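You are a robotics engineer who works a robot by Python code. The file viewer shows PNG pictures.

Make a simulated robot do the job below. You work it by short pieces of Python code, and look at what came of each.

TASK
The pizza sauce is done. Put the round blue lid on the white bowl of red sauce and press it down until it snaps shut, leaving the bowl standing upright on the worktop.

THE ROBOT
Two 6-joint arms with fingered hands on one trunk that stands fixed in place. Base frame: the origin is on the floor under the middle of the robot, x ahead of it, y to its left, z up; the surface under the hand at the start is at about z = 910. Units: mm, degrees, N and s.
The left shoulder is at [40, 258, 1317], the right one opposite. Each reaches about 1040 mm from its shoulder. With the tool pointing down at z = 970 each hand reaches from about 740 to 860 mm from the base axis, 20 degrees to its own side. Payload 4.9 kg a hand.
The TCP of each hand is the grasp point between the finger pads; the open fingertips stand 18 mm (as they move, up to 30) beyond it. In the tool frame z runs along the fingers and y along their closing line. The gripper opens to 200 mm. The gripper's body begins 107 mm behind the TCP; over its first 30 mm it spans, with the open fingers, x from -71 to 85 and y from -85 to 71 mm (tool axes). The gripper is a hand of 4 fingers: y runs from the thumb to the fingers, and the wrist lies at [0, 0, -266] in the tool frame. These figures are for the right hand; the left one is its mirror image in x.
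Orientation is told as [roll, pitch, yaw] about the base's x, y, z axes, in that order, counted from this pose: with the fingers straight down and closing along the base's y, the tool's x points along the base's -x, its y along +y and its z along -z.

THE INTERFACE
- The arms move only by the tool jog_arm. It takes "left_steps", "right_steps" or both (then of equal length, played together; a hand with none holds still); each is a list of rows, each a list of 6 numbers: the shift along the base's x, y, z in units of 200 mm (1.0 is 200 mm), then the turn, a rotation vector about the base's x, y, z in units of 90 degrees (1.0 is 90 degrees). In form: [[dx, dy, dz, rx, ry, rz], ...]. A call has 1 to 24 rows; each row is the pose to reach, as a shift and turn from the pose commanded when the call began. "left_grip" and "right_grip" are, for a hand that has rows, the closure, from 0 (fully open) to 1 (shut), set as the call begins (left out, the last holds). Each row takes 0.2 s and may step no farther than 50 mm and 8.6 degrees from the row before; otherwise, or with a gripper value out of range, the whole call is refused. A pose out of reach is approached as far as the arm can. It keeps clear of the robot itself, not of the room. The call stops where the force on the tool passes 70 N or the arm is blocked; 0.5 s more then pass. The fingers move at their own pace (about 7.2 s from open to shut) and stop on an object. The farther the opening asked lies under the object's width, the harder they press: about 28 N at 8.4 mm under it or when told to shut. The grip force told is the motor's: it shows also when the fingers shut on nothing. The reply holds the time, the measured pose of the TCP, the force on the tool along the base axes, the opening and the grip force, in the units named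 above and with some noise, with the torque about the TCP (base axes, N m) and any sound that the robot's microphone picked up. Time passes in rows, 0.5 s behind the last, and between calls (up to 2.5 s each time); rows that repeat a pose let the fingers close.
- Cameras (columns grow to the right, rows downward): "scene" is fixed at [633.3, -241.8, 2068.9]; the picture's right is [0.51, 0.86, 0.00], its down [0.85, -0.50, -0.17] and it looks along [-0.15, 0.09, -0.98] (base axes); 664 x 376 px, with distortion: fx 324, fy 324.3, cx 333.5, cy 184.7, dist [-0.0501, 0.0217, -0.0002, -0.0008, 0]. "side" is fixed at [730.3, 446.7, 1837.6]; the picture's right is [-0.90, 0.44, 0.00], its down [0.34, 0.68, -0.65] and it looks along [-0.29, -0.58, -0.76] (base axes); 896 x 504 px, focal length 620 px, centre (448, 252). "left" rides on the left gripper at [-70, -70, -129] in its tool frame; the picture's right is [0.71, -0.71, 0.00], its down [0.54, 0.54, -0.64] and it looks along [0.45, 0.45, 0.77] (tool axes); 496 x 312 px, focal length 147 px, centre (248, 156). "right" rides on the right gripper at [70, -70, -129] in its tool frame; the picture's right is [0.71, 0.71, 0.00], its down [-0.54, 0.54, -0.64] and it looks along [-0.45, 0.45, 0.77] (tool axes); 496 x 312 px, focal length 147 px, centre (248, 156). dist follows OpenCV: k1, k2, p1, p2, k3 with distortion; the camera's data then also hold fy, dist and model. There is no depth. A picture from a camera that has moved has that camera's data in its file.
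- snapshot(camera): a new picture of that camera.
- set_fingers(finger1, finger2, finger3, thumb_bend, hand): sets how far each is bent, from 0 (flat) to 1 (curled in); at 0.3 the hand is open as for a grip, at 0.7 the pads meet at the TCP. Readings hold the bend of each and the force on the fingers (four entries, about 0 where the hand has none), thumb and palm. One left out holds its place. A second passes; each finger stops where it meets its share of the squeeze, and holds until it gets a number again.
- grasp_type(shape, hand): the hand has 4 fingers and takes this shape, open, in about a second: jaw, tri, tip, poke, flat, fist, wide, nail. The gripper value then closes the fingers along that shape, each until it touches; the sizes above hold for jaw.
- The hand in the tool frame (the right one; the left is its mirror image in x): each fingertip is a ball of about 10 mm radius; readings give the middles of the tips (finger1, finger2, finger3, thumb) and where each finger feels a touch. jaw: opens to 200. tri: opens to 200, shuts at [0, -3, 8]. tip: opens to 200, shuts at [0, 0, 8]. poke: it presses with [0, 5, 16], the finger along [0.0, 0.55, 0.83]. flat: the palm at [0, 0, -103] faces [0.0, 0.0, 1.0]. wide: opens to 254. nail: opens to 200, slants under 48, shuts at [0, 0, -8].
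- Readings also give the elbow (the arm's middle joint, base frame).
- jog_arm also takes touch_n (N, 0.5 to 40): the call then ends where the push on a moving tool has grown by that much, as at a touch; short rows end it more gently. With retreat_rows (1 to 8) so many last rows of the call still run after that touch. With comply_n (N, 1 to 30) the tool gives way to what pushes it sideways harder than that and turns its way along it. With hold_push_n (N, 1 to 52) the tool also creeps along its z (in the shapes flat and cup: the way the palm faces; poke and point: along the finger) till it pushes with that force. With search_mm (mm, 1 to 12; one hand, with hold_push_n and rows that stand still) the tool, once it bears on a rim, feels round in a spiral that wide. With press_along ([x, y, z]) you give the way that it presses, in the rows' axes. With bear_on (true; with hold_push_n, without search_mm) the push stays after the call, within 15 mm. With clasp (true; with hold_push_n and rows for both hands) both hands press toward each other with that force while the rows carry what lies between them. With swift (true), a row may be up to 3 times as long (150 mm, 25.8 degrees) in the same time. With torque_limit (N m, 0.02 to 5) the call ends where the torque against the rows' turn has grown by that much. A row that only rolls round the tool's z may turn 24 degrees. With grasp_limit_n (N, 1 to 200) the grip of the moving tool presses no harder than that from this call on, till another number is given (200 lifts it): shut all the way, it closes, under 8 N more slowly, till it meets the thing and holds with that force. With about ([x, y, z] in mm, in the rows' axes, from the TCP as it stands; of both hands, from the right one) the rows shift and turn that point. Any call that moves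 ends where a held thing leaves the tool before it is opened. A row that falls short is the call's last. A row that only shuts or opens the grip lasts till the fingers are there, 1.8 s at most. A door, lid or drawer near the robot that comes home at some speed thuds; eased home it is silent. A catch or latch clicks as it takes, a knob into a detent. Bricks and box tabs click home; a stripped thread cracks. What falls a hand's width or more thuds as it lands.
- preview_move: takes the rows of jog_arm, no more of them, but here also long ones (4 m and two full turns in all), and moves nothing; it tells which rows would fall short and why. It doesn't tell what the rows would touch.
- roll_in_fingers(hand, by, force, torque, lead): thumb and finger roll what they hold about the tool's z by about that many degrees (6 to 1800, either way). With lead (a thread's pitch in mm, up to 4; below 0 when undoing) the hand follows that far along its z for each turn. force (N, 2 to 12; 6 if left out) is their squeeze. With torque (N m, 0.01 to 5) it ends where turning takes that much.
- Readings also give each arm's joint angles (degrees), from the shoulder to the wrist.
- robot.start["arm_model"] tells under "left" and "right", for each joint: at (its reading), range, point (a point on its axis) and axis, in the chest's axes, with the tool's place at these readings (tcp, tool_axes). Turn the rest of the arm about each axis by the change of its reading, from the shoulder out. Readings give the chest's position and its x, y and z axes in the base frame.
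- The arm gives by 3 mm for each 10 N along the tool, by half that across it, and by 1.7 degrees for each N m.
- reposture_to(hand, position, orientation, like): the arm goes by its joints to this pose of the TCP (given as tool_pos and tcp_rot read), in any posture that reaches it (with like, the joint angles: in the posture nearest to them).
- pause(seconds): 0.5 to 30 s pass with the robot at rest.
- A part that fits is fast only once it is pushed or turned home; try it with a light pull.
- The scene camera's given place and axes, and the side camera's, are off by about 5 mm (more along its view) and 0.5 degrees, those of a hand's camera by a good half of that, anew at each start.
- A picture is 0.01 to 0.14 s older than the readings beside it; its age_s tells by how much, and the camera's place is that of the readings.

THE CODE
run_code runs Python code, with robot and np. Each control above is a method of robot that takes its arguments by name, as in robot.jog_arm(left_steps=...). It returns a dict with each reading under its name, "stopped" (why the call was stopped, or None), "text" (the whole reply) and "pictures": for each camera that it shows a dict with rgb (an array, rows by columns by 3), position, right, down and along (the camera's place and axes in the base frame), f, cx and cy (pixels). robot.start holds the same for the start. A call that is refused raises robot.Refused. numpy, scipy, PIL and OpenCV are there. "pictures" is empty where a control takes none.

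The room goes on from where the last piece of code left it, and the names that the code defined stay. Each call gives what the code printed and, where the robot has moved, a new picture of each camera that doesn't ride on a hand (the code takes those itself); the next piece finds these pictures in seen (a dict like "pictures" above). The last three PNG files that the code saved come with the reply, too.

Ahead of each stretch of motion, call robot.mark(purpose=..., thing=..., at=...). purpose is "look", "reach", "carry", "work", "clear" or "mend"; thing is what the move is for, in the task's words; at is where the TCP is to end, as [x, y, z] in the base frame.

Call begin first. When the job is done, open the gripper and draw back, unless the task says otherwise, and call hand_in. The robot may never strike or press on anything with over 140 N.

Request:
begin()

```text
The code runs in /workdir/runs/start0.
t: 0.0
left_tool_pos: [329.2, 362.1, 1203.4]
left_tcp_rot: [0.0, 0.0, -0.1]
left_contact_force: [-0.3, 0.7, 0.7]
left_moment: [-0.02, -0.01, 0.02]
left_width: 199.9
left_gripper_force: 0.1
left_shape: jaw
left_bend: [0.3, 0.3, 0.3, 0.3]
left_finger forces: [0.1, 0.0, 0.1, 0.1, 0.0, 0.0]
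left_fingertips: [[-109.9, 0.1, 7.8], [-0.6, 110.2, 8.0], [110.4, -0.3, 8.6], [0.2, -110.3, 8.7]]
left_joint angles: [27.5, 90.9, 0.0, 137.1, 163.9, -137.9, -167.3]
left_elbow: [67.0, 632.0, 1338.9]
right_tool_pos: [486.4, -553.5, 1204.3]
right_tcp_rot: [0.0, 0.0, -24.8]
right_contact_force: [0.4, -0.5, -0.5]
right_moment: [0.03, -0.01, 0.01]
right_width: 199.8
right_gripper_force: 0.1
right_shape: jaw
right_bend: [0.3, 0.3, 0.3, 0.3]
right_finger forces: [0.0, 0.0, 0.1, 0.1, 0.0, 0.0]
right_fingertips: [[108.6, 0.1, 7.6], [0.2, 108.6, 7.6], [-108.9, 0.1, 7.6], [-0.5, -110.3, 8.0]]
right_joint angles: [-4.8, 122.6, 0.0, 98.0, -87.7, 97.1, 92.0]
right_elbow: [89.2, -572.5, 1516.1]
chest position: [0.5, 0.9, 1316.4]
chest axes: [[1.0, 0.0, 0.0], [0.0, 1.0, 0.0], [0.0, 0.0, 1.0]]
at 0 s; pictures: scene, side
```

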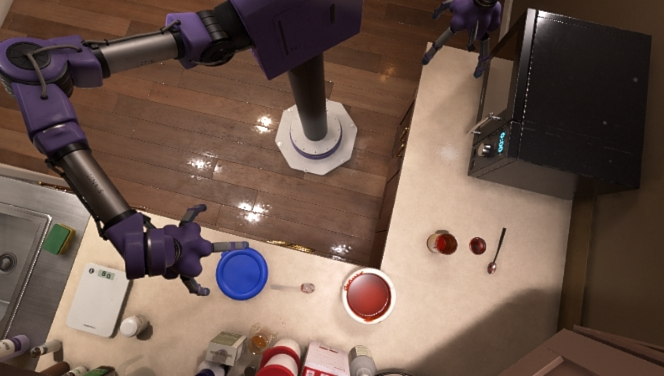

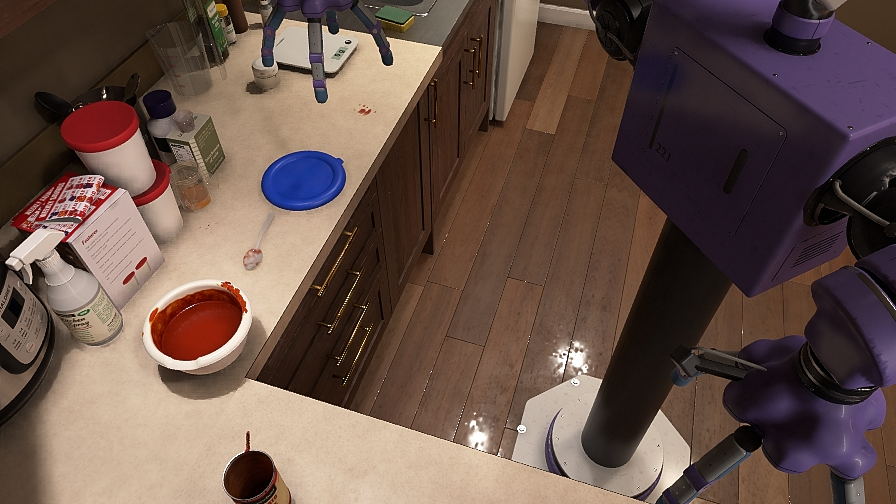

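```python
import cv2, json
from PIL import Image
print(robot.start.keys())
P={}
for c in ['scene','side','left','right']:
    r=robot.snapshot(camera=c)
    P[c]=r['pictures'][c]
    print(c,{k:v for k,v in P[c].items() if k!='rgb'})
def crop(p,box,s,name):
    im=Image.fromarray(p['rgb'] if isinstance(p,dict) else p).crop(box); im=im.resize((im.width*s,im.height*s),Image.BICUBIC); im.save(name)
crop(P['scene'],(190,220,420,376),5,'a.png')
crop(P['side'],(120,130,380,400),4,'b.png')
crop(P['right'],(0,0,496,312),2,'c.png')
print(json.dumps(robot.start['arm_model']))
```

```text
dict_keys(['stopped', 'text', 't', 'left_tool_pos', 'left_tcp_rot', 'left_contact_force', 'left_moment', 'left_width', 'left_gripper_force', 'left_shape', 'left_bend', 'left_finger forces', 'left_fingertips', 'left_joint angles', 'left_elbow', 'right_tool_pos', 'right_tcp_rot', 'right_contact_force', 'right_moment', 'right_width', 'right_gripper_force', 'right_shape', 'right_bend', 'right_finger forces', 'right_fingertips', 'right_joint angles', 'right_elbow', 'chest position', 'chest axes', 'pictures', 'arm_model'])
scene {'position': array([ 633.3, -241.8, 2068.9]), 'right': array([0.5075, 0.8617, 0.    ]), 'down': array([ 0.8484, -0.4997, -0.1745]), 'along': array([-0.1504,  0.0886, -0.9846]), 'f': 324.0, 'cx': 333.5, 'cy': 184.7, 'fy': 324.3, 'dist': array([-0.0501,  0.0217, -0.0002, -0.0008,  0.    ]), 'model': 'radial', 'age_s': 0.069}
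side {'position': array([ 730.3,  446.7, 1837.6]), 'right': array([-0.8965,  0.4431,  0.    ]), 'down': array([ 0.3383,  0.6843, -0.6459]), 'along': array([-0.2862, -0.5791, -0.7634]), 'f': 619.9, 'cx': 448.0, 'cy': 252.0, 'age_s': 0.064}
left {'position': array([ 399.5,  290.4, 1331.8]), 'right': array([-7.068e-01, -7.074e-01, -4.000e-04]), 'down': array([-0.5406,  0.5397,  0.6453]), 'along': array([-0.4563,  0.4563, -0.7639]), 'f': 147.3, 'cx': 248.0, 'cy': 156.0, 'age_s': 0.036}
right {'position': array([ 392.1, -587.6, 1332.3]), 'right': array([-3.461e-01,  9.382e-01,  1.000e-04]), 'down': array([0.7192, 0.2652, 0.6421]), 'along': array([ 0.6024,  0.2223, -0.7666]), 'f': 147.3, 'cx': 248.0, 'cy': 156.0, 'age_s': 0.036}
{"left": {"at": [27.48, 90.92, 0.0, 137.1, 163.86, -137.93, -167.31], "range": [[-66.0, 170.0], [-23.0, 147.0], [0.0, 0.0], [2.0, 144.0], [-164.0, 164.0], [-164.0, 164.0], [-172.0, 172.0]], "point": [[40.0, 181.6, 0.0], [40.0, 258.1, 0.0], [39.2, 370.0, 1.6], [66.3, 631.2, 20.4], [165.0, 560.3, 70.5], [329.9, 362.1, 152.6], [329.8, 362.2, 97.6]], "axis": [[0.0, -1.0, 0.0], [0.8872, 0.0, 0.4614], [0.0, 0.0, 0.0], [0.4614, 0.016, -0.8871], [-0.6094, 0.7324, -0.3037], [-0.8438, 0.1892, 0.5023], [0.002, -0.0021, 1.0]], "slides": [false, false, false, false, false, false, false], "tcp": [329.3, 362.7, -113.1], "tool_axes": [[-1.0, 0.0, 0.002], [0.0, 1.0, 0.0021], [-0.002, 0.0021, -1.0]]}, "right": {"at": [-4.81, 122.65, 0.0, 97.97, -87.69, 97.1, 92.04], "range": [[-66.0, 170.0], [-23.0, 147.0], [0.0, 0.0], [2.0, 144.0], [-164.0, 164.0], [-164.0, 164.0], [-172.0, 172.0]], "point": [[40.0, -181.7, 0.0], [40.0, -258.1, 0.0], [45.1, -352.4, 60.2], [89.5, -572.3, 197.9], [220.4, -584.8, 194.9], [485.6, -553.2, 152.2], [485.6, -553.2, 97.2]], "axis": [[0.0, -1.0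, 0.0], [-0.9965, 0.0, 0.0839], [0.0, 0.0, 0.0], [0.0706, 0.5395, 0.839], [0.9806, 0.1167, -0.1576], [0.3347, 0.7986, -0.5002], [-0.0001, 0.0, -1.0]], "slides": [false, false, false, false, false, false, false], "tcp": [485.6, -553.2, -113.5], "tool_axes": [[-0.9079, 0.4191, 0.0001], [0.4191, 0.9079, 0.0], [-0.0001, 0.0, -1.0]]}}
at 0 s; pictures: a.png, b.png, c.png
```

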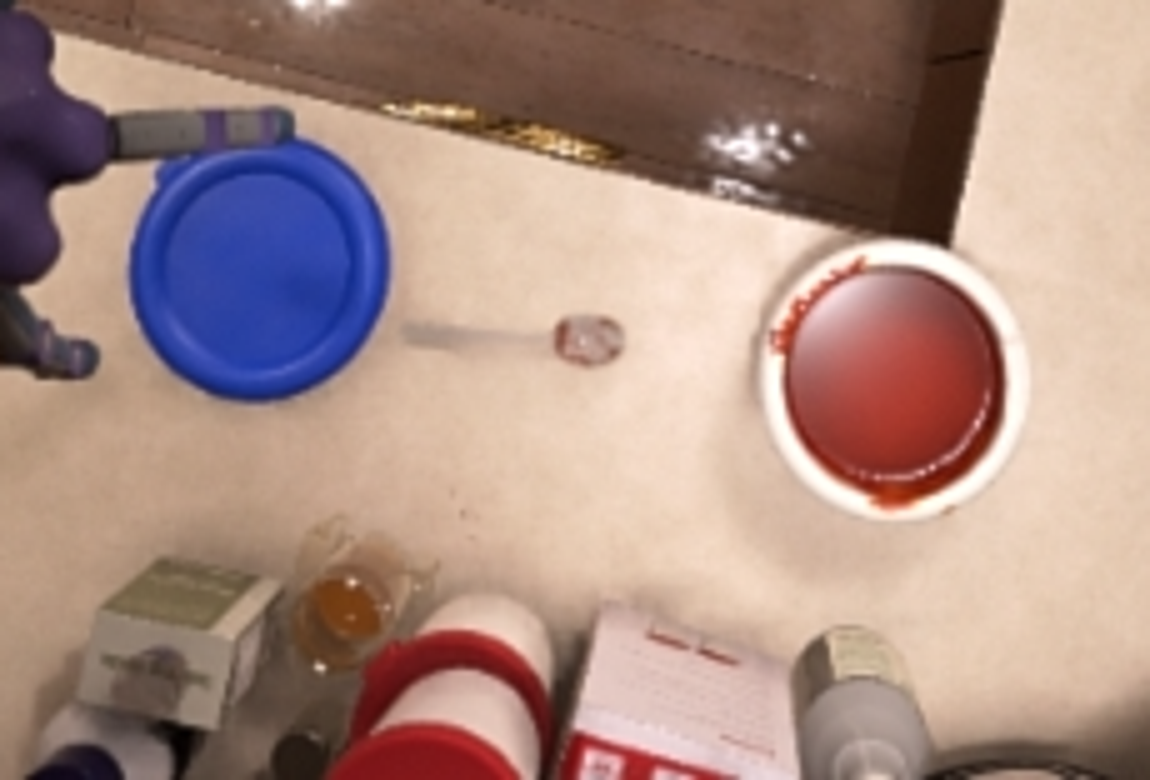

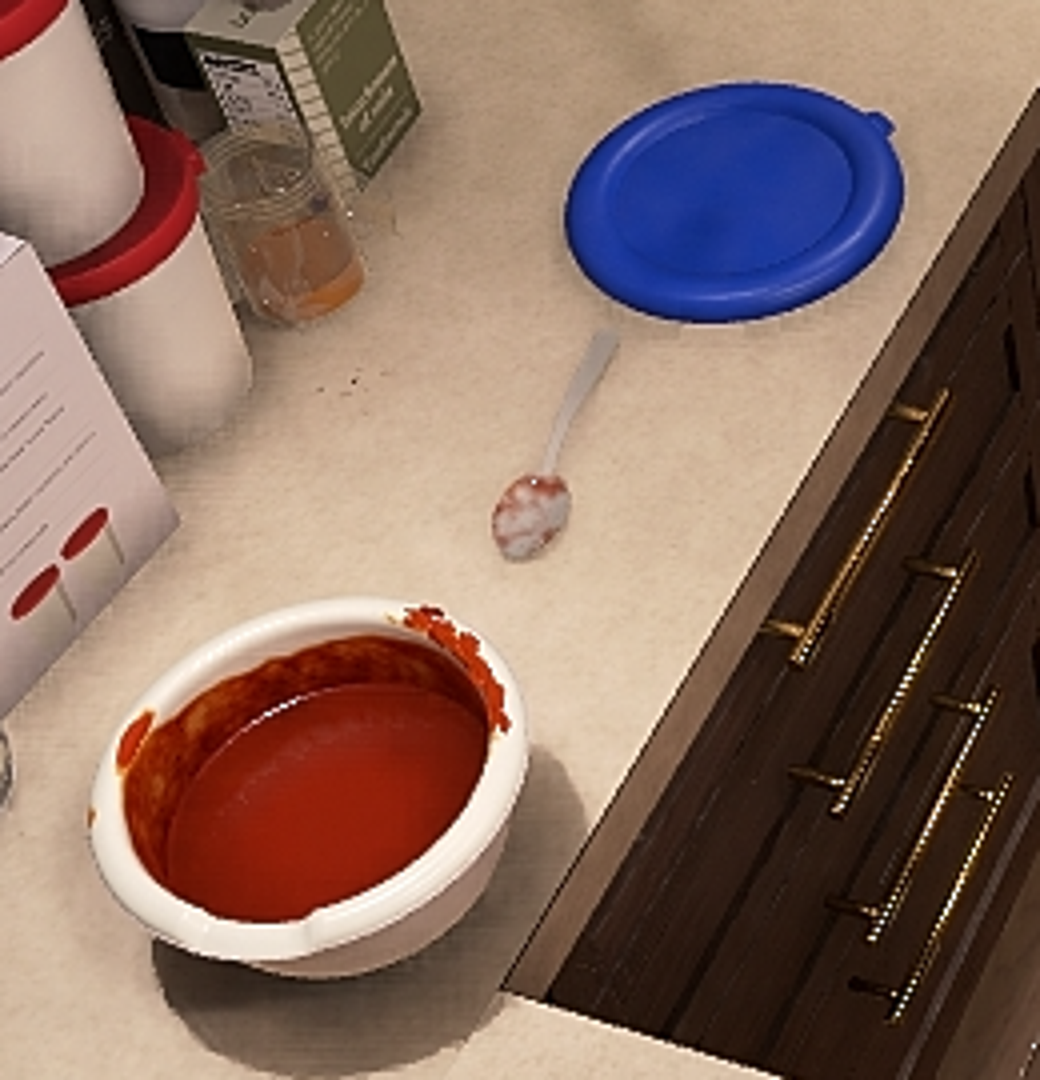

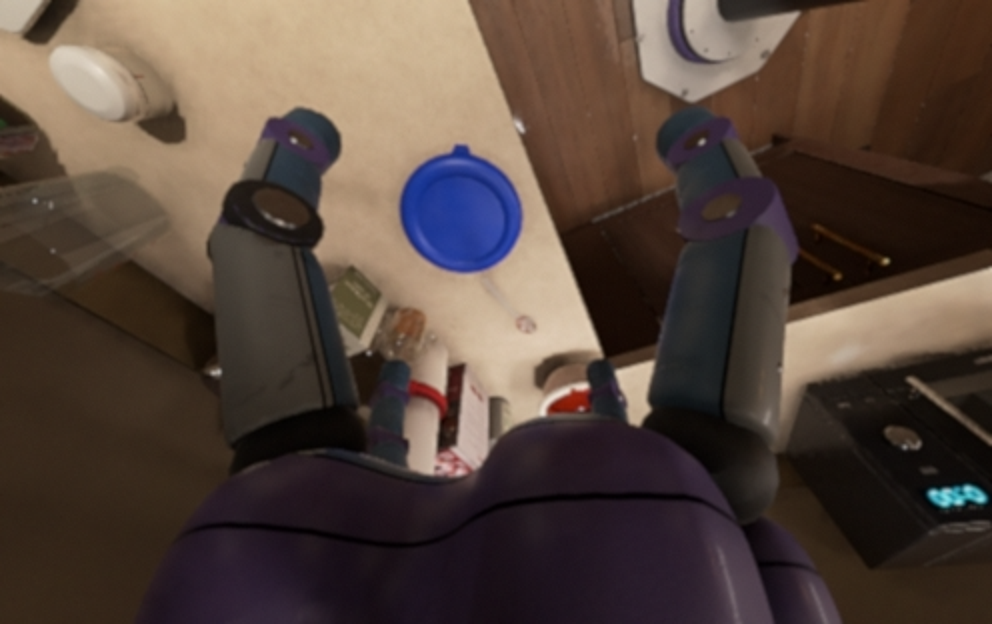

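```python
from scipy.optimize import least_squares
def ray(p,uv):
    uv=np.atleast_2d(np.array(uv,float))
    if 'dist' in p:
        K=np.array([[p['f'],0,p['cx']],[0,p.get('fy',p['f']),p['cy']],[0,0,1]])
        n=cv2.undistortPoints(uv.reshape(-1,1,2),K,np.array(p['dist'])).reshape(-1,2)
    else:
        n=(uv-[p['cx'],p['cy']])/p['f']
    return n[:,:1]*p['right']+n[:,1:]*p['down']+p['along']
def onz(p,uv,z):
    d=ray(p,uv); return p['position']+d*((z-p['position'][2])/d[:,2:3])
def proj(p,X):
    X=np.atleast_2d(np.array(X,float))-p['position']
    x=X@p['right']/(X@p['along']); y=X@p['down']/(X@p['along'])
    if 'dist' in p:
        k1,k2,p1,p2,k3=p['dist']; r2=x*x+y*y; s=1+k1*r2+k2*r2*r2+k3*r2**3
        x,y=x*s+2*p1*x*y+p2*(r2+2*x*x), y*s+p1*(r2+2*y*y)+2*p2*x*y
    return np.c_[p['f']*x+p['cx'],p.get('fy',p['f'])*y+p['cy']]
def fitc(Q,fs=1.0):
    c=Q[:,:2].mean(0)
    r=least_squares(lambda a:np.hypot(Q[:,0]-a[0],Q[:,1]-a[1])-a[2],[c[0],c[1],80],loss='cauchy',f_scale=fs)
    return r.x,np.median(np.abs(r.fun))
def bluecont(p,S=6):
    rgb=p['rgb'].astype(np.float32)
    b=rgb[...,2]-rgb[...,0]
    b=cv2.resize(b,None,fx=S,fy=S,interpolation=cv2.INTER_CUBIC)
    m=(b>30).astype(np.uint8)
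    cs,_=cv2.findContours(m,cv2.RETR_EXTERNAL,cv2.CHAIN_APPROX_NONE)
    def score(c):
        mm=np.zeros_like(m); cv2.drawContours(mm,[c],-1,1,-1); return (b[mm>0]>80).sum()
    cs=[c for c in cs if len(c)>100]
    c=max(cs,key=score)[:,0,:]
    return (c+0.5)/S-0.5
C={c:bluecont(P[c]) for c in ['scene','side','right']}
for z in [900,910,915,920,930]:
    for c in C:
        print(z,c,*[np.round(a,1) for a in fitc(onz(P[c],C[c],z))])
crop(P['side'],(250,140,360,220),10,'a.png')
crop(P['side'],(130,265,270,410),7,'b.png')
crop(P['right'],(190,60,320,220),7,'c.png')
```

```text
900 scene [ 560.8 -575.    91.6] 0.3
900 side [ 570.1 -594.7   94.5] 1.1
900 right [ 579.3 -575.2   91. ] 0.3
910 scene [ 561.4 -572.2   90.8] 0.3
910 side [ 571.8 -583.6   93.4] 1.1
910 right [ 575.  -575.5   88.9] 0.3
915 scene [ 561.7 -570.8   90.4] 0.3
915 side [ 572.6 -578.    92.9] 1.1
915 right [ 572.8 -575.7   87.9] 0.3
920 scene [ 562.  -569.3   90. ] 0.3
920 side [ 573.5 -572.5   92.4] 1.1
920 right [ 570.6 -575.8   86.8] 0.3
930 scene [ 562.6 -566.5   89.2] 0.3
930 side [ 575.2 -561.3   91.4] 1.1
930 right [ 566.3 -576.1   84.7] 0.3
at 0 s; pictures: a.png, b.png, c.png
```

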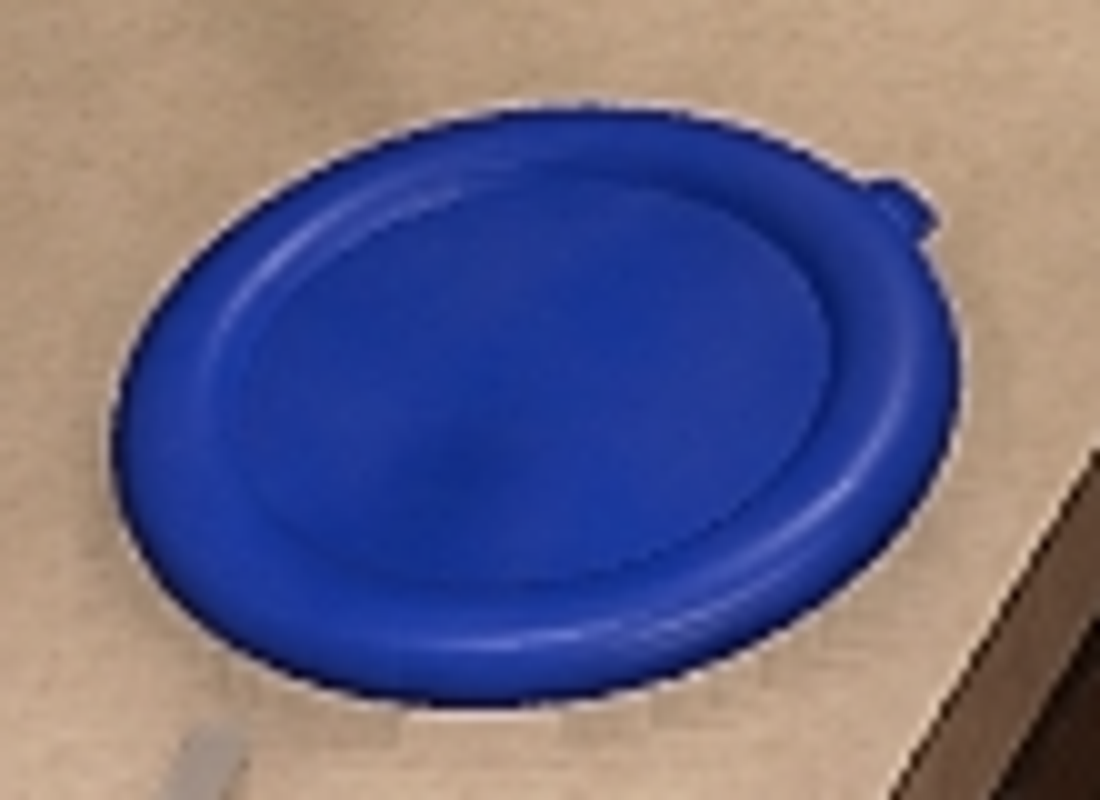

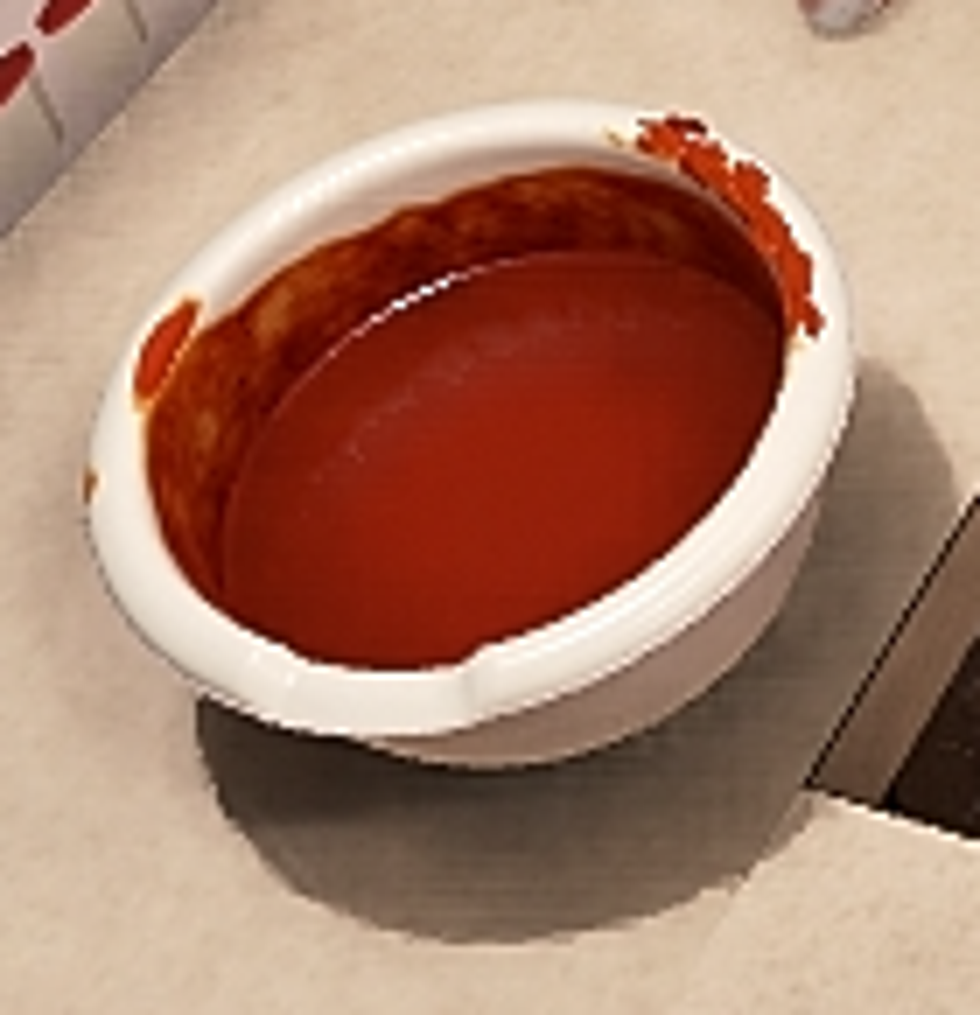

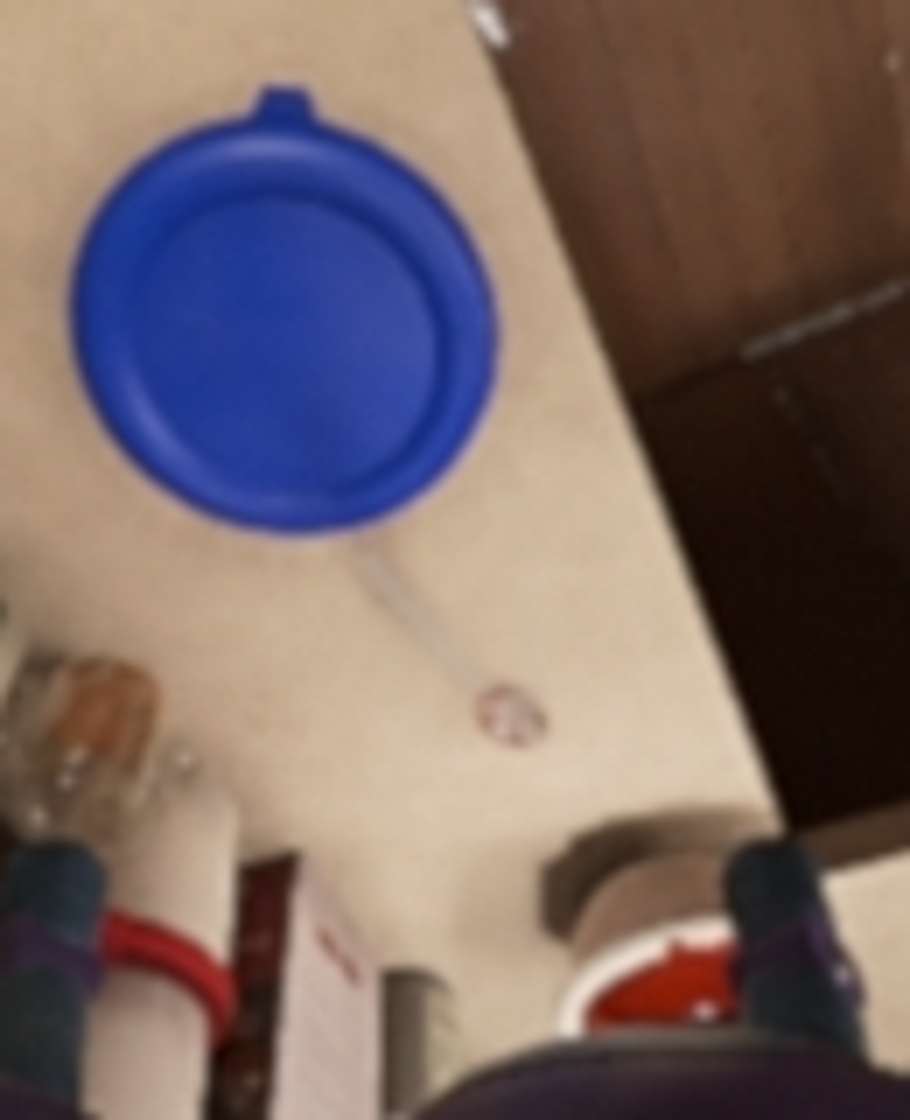

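```python
def avg(cam,n=6):
    ps=[robot.snapshot(camera=cam)['pictures'][cam] for _ in range(n)]
    p=dict(ps[-1]); p['rgb']=np.mean([q['rgb'] for q in ps],0).round().astype(np.uint8)
    for k in ['position','right','down','along']: p[k]=np.mean([q[k] for q in ps],0)
    return p
P={c:avg(c) for c in ['scene','side','left','right']}
P0=P
def ortho(p,z,x0,x1,y0,y1,s=1.0):
    # picture: up = +x, left = +y
    xs=np.arange(x1,x0,-1/s); ys=np.arange(y1,y0,-1/s)
    X,Y=np.meshgrid(xs,ys,indexing='ij')
    uv=proj(p,np.c_[X.ravel(),Y.ravel(),np.full(X.size,z)]).astype(np.float32).reshape(*X.shape,2)
    im=cv2.remap(p['rgb'],uv[...,0],uv[...,1],cv2.INTER_CUBIC)
    for x in range(int(np.ceil(x0/50)*50),int(x1),50):
        r=int((x1-x)*s); cv2.line(im,(0,r),(12,r),(0,255,0),1); cv2.putText(im,str(x),(14,r+4),0,0.4,(0,255,0),1)
    for y in range(int(np.ceil(y0/50)*50),int(y1),50):
        c=int((y1-y)*s); cv2.line(im,(c,0),(c,12),(0,255,0),1); cv2.putText(im,str(y),(c-15,24),0,0.4,(0,255,0),1)
    return im
Image.fromarray(ortho(P['scene'],910,300,1250,-900,200,1)).save('a.png')
crop(P['scene'],(334,260,404,332),14,'b.png')
crop(P['left'],(0,0,496,312),2,'c.png')
so=np.array([(560,98),(450,105),(340,150),(250,210),(180,280),(120,370),(90,450),(86,530),(110,600),(160,665),(220,705),(850,310),(830,240),(780,170),(640,108),(858,380),(840,450),(790,530),(700,615),(600,680),(500,722)])/7+[130,265]-0.5
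for z in [990,1000,1010,1020,1030]:
    print(z,fitc(onz(P['side'],so,z)))
```

```text
990 (array([ 845.56918488, -243.76106117,   87.8294788 ]), np.float64(0.6603718881483616))
1000 (array([ 844.21048971, -235.61934828,   86.79483909]), np.float64(0.6582837383906082))
1010 (array([ 842.85177578, -227.47760626,   85.76018599]), np.float64(0.6561478299022951))
1020 (array([ 841.49306079, -219.33576128,   84.72548259]), np.float64(0.6538825564694548))
1030 (array([ 840.13432187, -211.19389622,   83.69077198]), np.float64(0.651245533948213))
at 0 s; pictures: a.png, b.png, c.png
```

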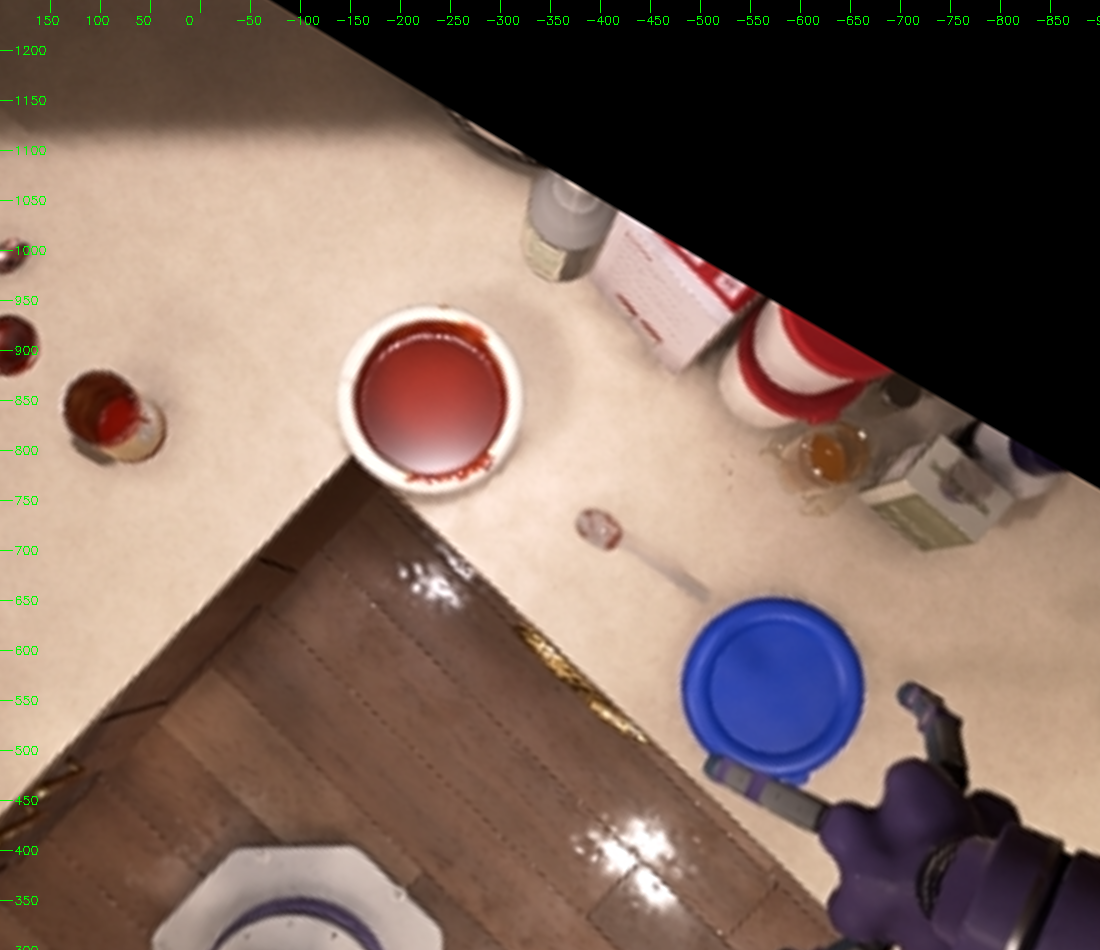

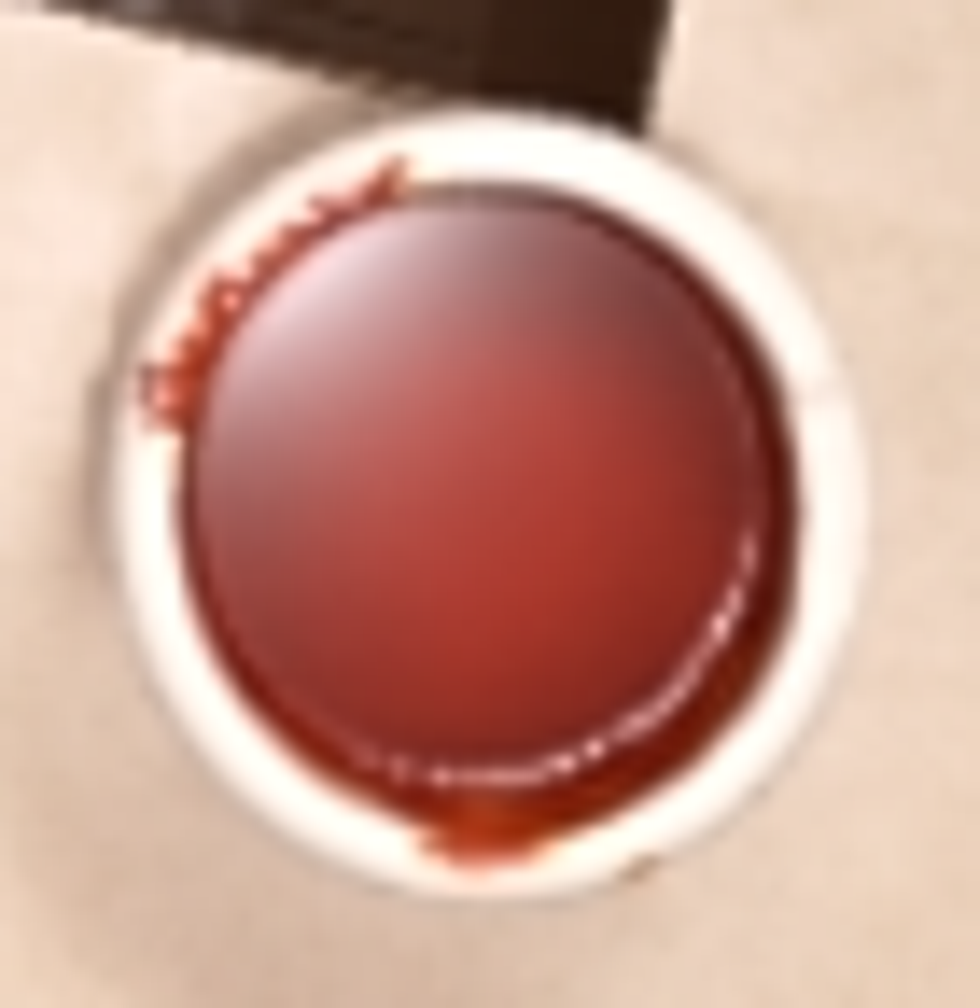

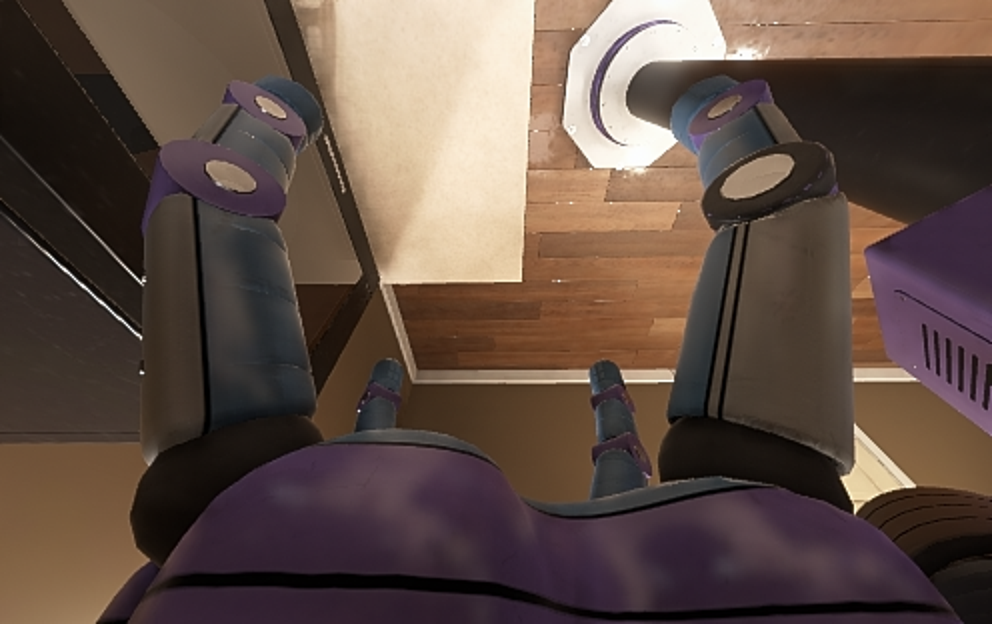

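```python
from scipy.spatial.transform import Rotation as Rot
def Rrpy(r): return Rot.from_euler('xyz',r,degrees=True)
R0=np.diag([-1.,1,-1])
p0=np.array(robot.start['right_tool_pos']); r0=Rrpy(robot.start['right_tcp_rot'])
def row(p,r,p0,r0): return list((np.array(p)-p0)/200)+list((r*r0.inv()).as_rotvec(degrees=True)/90)
for pitch in [0,-5,-6,-7,-8,-9,-10]:
    rows=[row([571,-575,935],Rrpy([0,pitch,-12]),p0,r0),row([620,-510,1050],Rrpy([0,pitch,-10]),p0,r0),row([840,-232,1060],Rrpy([0,pitch,0]),p0,r0),row([840,-232,1015],Rrpy([0,pitch,0]),p0,r0)]
    print(pitch,robot.preview_move(right_steps=rows)['text'])
# lid silhouette as ellipse on the table plane in the side camera
C={c:bluecont(P[c]) for c in ['scene','side','right']}
for c in C:
    Q=onz(P[c],C[c],915); a,_=fitc(Q); d=np.hypot(Q[:,0]-a[0],Q[:,1]-a[1])-a[2]; ang=np.degrees(np.arctan2(Q[:,1]-a[1],Q[:,0]-a[0]))%360
    print(c,a.round(1),[(k,round(float(np.mean(d[(ang>=k)&(ang<k+15)])),1)) for k in range(0,360,15)])
def tri(obs):
    A=np.zeros((3,3));b=np.zeros(3)
    for p,uv in obs:
        d=ray(p,uv)[0]; d/=np.linalg.norm(d); M=np.eye(3)-np.outer(d,d); A+=M; b+=M@p['position']
    return np.linalg.solve(A,b)
for n,uv,z in [('green box foot',(225,157),910),('green box foot2',(209,178),910),('glass',(198,200),910),('spoon tip',(272,214),912),('box corner',(165,260),910),('spray foot',(100,330),910),('spray head a',(62,235),1150),('spray head b',(12,262),1150),('corner',(245.5,377.5),910)]:
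    print(n,onz(P['side'],uv,z).round(0))
```

```text
0 right hand would fall short: row 2, 3, 4 (row 2: joint 2 at its end (1 is at the shoulder); short by 8.0 mm and 0.0 degrees; no clear posture reaches the last pose from here; it does with the tool turned by [21.0, -21.0, 0.0] degrees about the base axes)
right fingertips at the last pose, as now bent (base frame): [[730.0, -232.0, 1006.0], [839.0, -123.0, 1006.0], [948.0, -232.0, 1006.0], [839.0, -342.0, 1006.0]]
-5 right hand would fall short: row 3, 4 (row 3: joint 2 at its end (1 is at the shoulder); short by 344.0 mm and 10.0 degrees; no clear posture reaches the last pose from here; it does with the tool turned by [0.0, -15.0, 0.0] degrees about the base axes)
right fingertips at the last pose, as now bent (base frame): [[731.0, -232.0, 997.0], [840.0, -123.0, 1006.0], [949.0, -232.0, 1016.0], [840.0, -342.0, 1006.0]]
-6 right hand would fall short: row 3, 4 (row 3: joint 2 at its end (1 is at the shoulder); short by 341.0 mm and 10.0 degrees; another posture of the arm reaches the last pose)
right fingertips at the last pose, as now bent (base frame): [[732.0, -232.0, 995.0], [840.0, -123.0, 1006.0], [948.0, -232.0, 1018.0], [840.0, -342.0, 1006.0]]
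-7 right hand would fall short: row 3, 4 (row 3: joint 2 at its end (1 is at the shoulder); short by 338.0 mm and 10.0 degrees; another posture of the arm reaches the last pose)
right fingertips at the last pose, as now bent (base frame): [[732.0, -232.0, 993.0], [840.0, -123.0, 1006.0], [948.0, -232.0, 1019.0], [840.0, -342.0, 1006.0]]
-8 right hand would fall short: row 3, 4 (row 3: joint 2 at its end (1 is at the shoulder); short by 335.0 mm and 10.0 degrees; another posture of the arm reaches the last pose)
right fingertips at the last pose, as now bent (base frame): [[732.0, -232.0, 991.0], [840.0, -123.0, 1006.0], [948.0, -232.0, 1021.0], [840.0, -342.0, 1006.0]]
-9 right hand would fall short: row 3, 4 (row 3: joint 2 at its end (1 is at the shoulder); short by 332.0 mm and 10.0 degrees; another posture of the arm reaches the last pose)
right fingertips at the last pose, as now bent (base frame): [[733.0, -232.0, 989.0], [840.0, -123.0, 1006.0], [948.0, -232.0, 1023.0], [841.0, -342.0, 1006.0]]
-10 right hand would fall short: row 3, 4 (row 3: joint 2 at its end (1 is at the shoulder); short by 329.0 mm and 9.0 degrees; another posture of the arm reaches the last pose)
right fingertips at the last pose, as now bent (base frame): [[733.0, -232.0, 987.0], [841.0, -123.0, 1006.0], [948.0, -232.0, 1025.0], [841.0, -342.0, 1006.0]]
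scene [ 561.7 -570.8   90.4] [(0, -0.1), (15, 0.2), (30, 0.3), (45, 0.5), (60, 0.3), (75, 0.3), (90, -0.2), (105, -0.4), (120, -0.4), (135, -2.6), (150, -8.0), (165, -3.5), (180, 4.4), (195, 4.3), (210, 0.1), (225, 0.1), (240, 0.2), (255, 0.2), (270, 0.2), (285, -0.1), (300, -0.4), (315, -0.3), (330, -0.2), (345, -0.4)]
side [ 572.6 -578.    92.9] [(0, -2.4), (15, -1.2), (30, -0.3), (45, 0.3), (60, 0.8), (75, 1.0), (90, 0.4), (105, -0.1), (120, -1.2), (135, -2.5), (150, -3.5), (165, -3.8), (180, 0.5), (195, 0.4), (210, -1.3), (225, -0.1), (240, 0.9), (255, 1.4), (270, 1.2), (285, 0.4), (300, -0.6), (315, -1.7), (330, -2.6), (345, -2.7)]
right [ 572.8 -575.7   87.9] [(0, 0.3), (15, 0.4), (30, 0.4), (45, 0.4), (60, 0.1), (75, -0.3), (90, -0.1), (105, -0.6), (120, -0.3), (135, -0.4), (150, 0.0), (165, 0.2), (180, 3.8), (195, 5.2), (210, 0.2), (225, 0.1), (240, 0.0), (255, -0.0), (270, -0.4), (285, -0.4), (300, -0.3), (315, -0.1), (330, -0.1), (345, 0.1)]
green box foot [[ 709. -731.  910.]]
green box foot2 [[ 756. -677.  910.]]
glass [[ 792. -620.  910.]]
spoon tip [[ 663. -508.  912.]]
box corner [[ 883. -482.  910.]]
spray foot [[1015. -368.  910.]]
spray head a [[ 973. -359. 1150.]]
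spray head b [[1041. -335. 1150.]]
corner [[ 808. -160.  910.]]
at 0 s; pictures: scene, side
```

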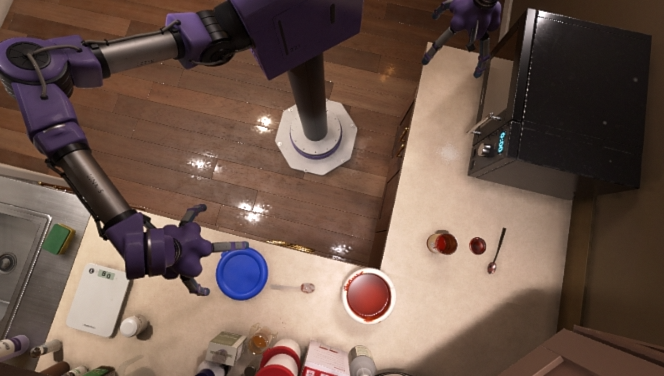

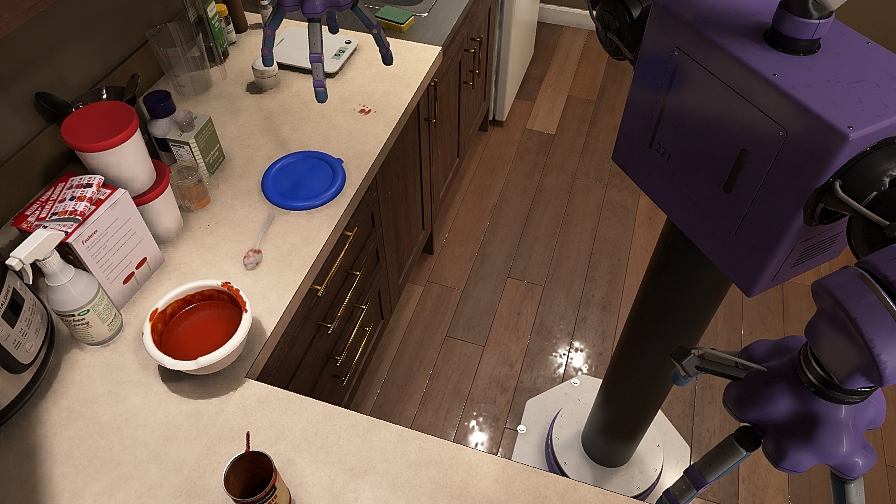

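```python
AM=robot.start['arm_model']; CH=np.array([0,0,1317.])
def fk(q,h='right',allp=False):
    m=AM[h]; R=np.eye(3); t=np.zeros(3); pts=[]
    for i in range(7):
        a=np.array(m['axis'][i]); p=np.array(m['point'][i]); pts.append(R@p+t+CH)
        if np.linalg.norm(a)<.5: continue
        Ri=Rot.from_rotvec(a/np.linalg.norm(a)*np.radians(q[i]-m['at'][i])).as_matrix()
        t=R@(p-Ri@p)+t; R=R@Ri
    T=R@np.array(m['tcp'])+t+CH; A=R@np.array(m['tool_axes']).T
    return (T,A,np.array(pts)) if allp else (T,A)
IDX=[0,1,3,4,5,6]
def ik(p,r,q0,h='right',lim=True):
    A=r.as_matrix()@R0; rg=np.array(AM[h]['range'])[IDX]
    def f(x):
        q=np.zeros(7); q[IDX]=x; T,B=fk(q,h)
        return np.r_[T-p,Rot.from_matrix(B@A.T).as_rotvec()*300]
    x0=np.array(q0,float)[IDX]
    s=least_squares(f,np.clip(x0,rg[:,0]+.01,rg[:,1]-.01),bounds=(rg[:,0],rg[:,1]),max_nfev=60) if lim else least_squares(f,x0,max_nfev=60)
    q=np.zeros(7); q[IDX]=s.x; return q,np.linalg.norm(s.fun)
def allik(p,r,h='right',n=25):
    rg=np.array(AM[h]['range']); out=[]; g=np.random.default_rng(0)
    for _ in range(n):
        q,e=ik(np.array(p,float),r,g.uniform(rg[:,0],rg[:,1]),h)
        if e<0.5 and not any(np.abs(q-o).max()<2 for o in out): out.append(q)
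    return out
np.set_printoptions(suppress=True,precision=1,linewidth=150)
q=np.array(robot.start['right_joint angles'])
for p,r in [(p0,[0,0,-24.8]),([571,-575,1050],[0,-9,-12]),([571,-575,935],[0,-9,-12]),([600,-540,1030],[0,-9,-10]),([650,-470,1060],[0,-9,-8]),([700,-400,1060],[0,-9,-6]),([770,-320,1060],[0,-9,-3]),([840,-232,1060],[0,-9,0]),([840,-232,1015],[0,-9,0])]:
    q,e=ik(np.array(p,float),Rrpy(r),q,lim=False); print(p,q,round(e,1),fk(q,allp=True)[2][3])
for p,r in [([571,-575,935],[0,-9,-12]),([840,-232,1050],[0,-9,0]),([840,-232,1015],[0,-9,0])]:
    print(p)
    for s in allik(p,Rrpy(r)): print('   ',s,fk(s,allp=True)[2][3])
```

```text
[ 486.4 -553.5 1204.3] [ -5.  122.9   0.   97.8 -87.3  97.   91.9] 0.0 [  90.3 -571.3 1516.3]
[571, -575, 1050] [-28.8 127.    0.   92.8 -73.1  59.4  90.4] 0.0 [ 177.1 -556.  1498.1]
[571, -575, 935] [-45.1 130.5   0.   90.1 -63.6  41.9  93.7] 0.0 [ 234.9 -541.9 1464.7]
[600, -540, 1030] [-36.7 136.6   0.   90.9 -59.8  51.1  89. ] 0.0 [ 228.1 -514.6 1514.9]
[650, -470, 1060] [-40.6 151.2   0.   86.9 -42.2  50.3  83.8] 0.0 [ 277.7 -438.1 1543.8]
[700, -400, 1060] [-46.9 163.2   0.   79.8 -28.3  51.2  79.2] 0.0 [ 323.4 -366.  1537. ]
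[770, -320, 1060] [-56.7 174.1   0.   63.2 -19.7  59.6  73.9] 0.0 [ 368.3 -296.4 1493.3]
[840, -232, 1060] [-72.9 182.1   0.   32.3 -21.6  77.7  70. ] 0.0 [ 406.1 -244.7 1395.2]
[840, -232, 1015] [-76.7 182.    0.   31.5 -20.5  74.   71.3] 0.0 [ 410.5 -244.8 1370.8]
[571, -575, 935]
    [-45.1 130.5   0.   90.1 138.  -41.9 -64.6] [ 234.9 -541.9 1464.8]
    [  17.7   49.5    0.    90.1   90.2 -122.8  -35.8] [ 145.  -541.9 1096.1]
    [-45.1 130.5   0.   90.1 -63.6  41.9  93.7] [ 234.9 -541.9 1464.7]
[840, -232, 1050]
    [ 73.   -2.1   0.   32.3 138.9 118.7  51.6] [ 406.2 -244.7 1239.2]
    [  73.    -2.1    0.    32.3   39.2 -118.7  -48.1] [ 406.2 -244.7 1239.2]
[840, -232, 1015]
    [ 70.8  -2.    0.   31.5 141.3 114.2  54. ] [ 402.9 -244.8 1224.9]
    [  70.8   -2.1    0.    31.5   36.7 -114.2  -50.5] [ 402.9 -244.7 1225. ]
at 0 s; pictures: none, as the robot has not moved
```

```python
q=np.array([17.7,49.5,0,90.1,90.2,-122.8,-35.8])
for p,r in [([571,-575,935],[0,-9,-12]),([600,-540,1030],[0,-9,-10]),([650,-470,1060],[0,-9,-8]),([700,-400,1060],[0,-9,-6]),([770,-320,1060],[0,-9,-3]),([840,-232,1060],[0,-9,0]),([840,-232,1015],[0,-9,0])]:
    q,e=ik(np.array(p,float),Rrpy(r),q,lim=False); print(p,q,round(e,1),fk(q,allp=True)[2][3])
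print('other wrist')
q=np.array([70.8,-2,0,31.5,141.3,114.2,54])
for p,r in [([571,-575,935],[0,-9,-12]),([600,-540,1030],[0,-9,-10]),([650,-470,1060],[0,-9,-8]),([700,-400,1060],[0,-9,-6]),([770,-320,1060],[0,-9,-3]),([840,-232,1060],[0,-9,0]),([840,-232,1015],[0,-9,0])][::-1]:
    q,e=ik(np.array(p,float),Rrpy(r),q,lim=False); print(p,q,round(e,1))
qs=np.array(robot.start['right_joint angles'])
for p in [[540,-570,1150],[565,-575,1100],[500,-560,1180]]:
    qe,e=ik(np.array(p,float),Rrpy([0,-9,-12]),[17.7,49.5,0,90.1,90.2,-122.8,-35.8]); print(p,qe,e)
    for s in np.linspace(0,1,9):
        T,A,pts=fk(qs+(qe-qs)*s,allp=True); print('   ',T,A[:,2],'wrist',pts[5],'elbow',pts[3])
print(tri([(P['side'],(100,126)),(P['scene'],(277,386))]))
Image.fromarray(ortho(P['scene'],910,100,1000,-1300,-300,1)).save('a.png')
crop(P['side'],(0,0,448,400),2,'b.png')
```

```text
[571, -575, 935] [  17.7   49.5    0.    90.1   90.2 -122.8  -35.8] 0.0 [ 145.  -541.9 1096.1]
[600, -540, 1030] [  31.2   43.4    0.    90.9  102.9 -148.9  -19.2] 0.0 [ 208.5 -514.6 1102.2]
[650, -470, 1060] [  41.7   28.9    0.    86.9  116.5 -180.     5.5] 0.3 [ 281.8 -438.2 1094.7]
[700, -400, 1060] [  47.9   16.8    0.    79.8  114.4 -190.7   12.6] 0.0 [ 327.2 -365.9 1102. ]
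[770, -320, 1060] [  57.6    5.9    0.    63.2  124.9 -213.7   31.1] 0.0 [ 371.1 -296.4 1145.9]
[840, -232, 1060] [  73.7   -2.1    0.    32.3  138.3 -240.2   50.9] 0.0 [ 407.2 -244.7 1244. ]
[840, -232, 1015] [  70.8   -2.     0.    31.5  141.3 -245.8   54. ] 0.0 [ 402.9 -244.8 1224.9]
other wrist
[840, -232, 1015] [ 70.8  -2.    0.   31.5 141.3 114.2  54. ] 0.0
[840, -232, 1060] [ 73.7  -2.1   0.   32.3 138.3 119.8  50.9] 0.0
[770, -320, 1060] [ 57.6   5.9   0.   63.2 124.9 146.3  31.1] 0.0
[700, -400, 1060] [ 47.9  16.8   0.   79.8 114.4 169.3  12.6] 0.0
[650, -470, 1060] [ 41.7  28.9   0.   86.9 116.5 180.    5.5] 0.3
[600, -540, 1030] [ 31.2  43.4   0.   90.9 161.1 148.9  39. ] 0.0
[571, -575, 935] [ 17.7  49.5   0.   90.1 185.1 122.8  59.1] 0.0
[540, -570, 1150] [  33.5   60.4    0.    98.   136.3 -164.     3.1] 3.8062485848156284
    [ 485.5 -553.  1203.2] [-0.  0. -1.] wrist [ 485.5 -553.2 1468.9] elbow [  89.4 -572.5 1514.6]
    [ 599.7 -473.2 1255.2] [ 0.5  0.4 -0.8] wrist [ 471.3 -575.9 1463.9] elbow [  72.8 -596.8 1473.7]
    [ 685.7 -469.5 1384.5] [ 0.8  0.5 -0.3] wrist [ 461.2 -592.9 1455.2] elbow [  63.5 -614.9 1428.8]
    [ 716.6 -570.3 1482.9] [1.  0.1 0.1] wrist [ 455.9 -603.7 1444.4] elbow [  62.3 -626.4 1381.8]
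    [ 703.5 -698.8 1462.8] [ 0.9 -0.3  0.1] wrist [ 455.5 -608.1 1432.8] elbow [  69.3 -631.2 1334.7]
    [ 668.  -752.2 1345. ] [ 0.8 -0.5 -0.3] wrist [ 459.9 -606.2 1422.3] elbow [  84.2 -629.1 1289.3]
    [ 618.3 -706.5 1223.4] [ 0.6 -0.4 -0.7] wrist [ 468.6 -597.8 1414.2] elbow [ 106.6 -620.2 1247.6]
    [ 563.7 -625.7 1161.2] [ 0.3 -0.2 -0.9] wrist [ 480.7 -583.2 1410. ] elbow [ 135.2 -604.6 1211.2]
    [ 538.4 -570.6 1148.7] [ 0.2 -0.  -1. ] wrist [ 495.  -562.6 1410.7] elbow [ 168.9 -582.7 1181.4]
[565, -575, 1100] [  32.8   54.     0.    93.6  121.3 -157.1   -7.9] 7.587859873335205e-13
    [ 485.5 -553.  1203.2] [-0.  0. -1.] wrist [ 485.5 -553.2 1468.9] elbow [  89.4 -572.5 1514.6]
    [ 599.2 -482.2 1249.4] [ 0.5  0.4 -0.8] wrist [ 471.7 -581.5 1460.4] elbow [  73.  -598.9 1468.9]
    [ 686.5 -481.9 1370.5] [ 0.8  0.5 -0.3] wrist [ 462.6 -603.  1446.6] elbow [  64.7 -617.8 1418.7]
    [ 719.7 -581.3 1466.6] [1.  0.1 0.1] wrist [ 459.1 -617.2 1429.5] elbow [  65.1 -628.6 1366.4]
    [ 708.7 -712.8 1450.7] [ 0.9 -0.3  0.1] wrist [ 461.6 -623.5 1410.9] elbow [  74.4 -631.1 1314.2]
    [ 677.7 -776.5 1333.2] [ 0.8 -0.6 -0.2] wrist [ 470.2 -621.6 1393. ] elbow [  92.3 -625.3 1264.4]
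    [ 637.2 -737.3 1200.6] [ 0.6 -0.5 -0.7] wrist [ 484.3 -611.4 1377.7] elbow [ 117.9 -611.3 1219.3]
    [ 591.6 -647.7 1122.6] [ 0.3 -0.2 -0.9] wrist [ 502.8 -592.9 1367. ] elbow [ 149.7 -589.4 1180.8]
    [ 565. -575. 1100.] [ 0.2 -0.  -1. ] wrist [ 524.3 -566.4 1362.4] elbow [ 186.2 -560.  1150.3]
[500, -560, 1180] [  29.5   71.6    0.   104.   140.2 -153.6    0.5] 2.2703421848417218e-11
    [ 485.5 -553.  1203.2] [-0.  0. -1.] wrist [ 485.5 -553.2 1468.9] elbow [  89.4 -572.5 1514.6]
    [ 591.7 -464.9 1251.7] [ 0.4  0.4 -0.8] wrist [ 472.3 -567.6 1465.6] elbow [  74.2 -592.8 1481.7]
    [ 675.6 -445.4 1374.4] [ 0.8  0.5 -0.3] wrist [ 462.  -577.7 1460.6] elbow [  64.3 -609.1 1445.7]
    [ 713.2 -525.9 1477. ] [1.  0.2 0.1] wrist [ 454.8 -583.5 1454.7] elbow [  60.2 -621.  1407.8]
    [ 708.3 -644.8 1475.9] [ 1.  -0.2  0.1] wrist [ 450.8 -585.1 1448.9] elbow [  62.1 -628.4 1369.2]
    [ 674.6 -707.8 1378.1] [ 0.8 -0.5 -0.2] wrist [ 449.7 -582.5 1444. ] elbow [  69.9 -631.3 1331.1]
    [ 618.5 -680.6 1263. ] [ 0.6 -0.4 -0.7] wrist [ 451.2 -575.8 1440.8] elbow [  83.6 -629.5 1294.6]
    [ 549.9 -611.  1196.3] [ 0.4 -0.2 -0.9] wrist [ 454.6 -565.4 1440.1] elbow [ 102.6 -623.2 1260.8]
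    [ 500. -560. 1180.] [ 0.2 -0.  -1. ] wrist [ 459.3 -551.4 1442.4] elbow [ 126.3 -612.3 1230.8]
[ 877.8 -549.1 1185. ]
at 0 s; pictures: a.png, b.png
```

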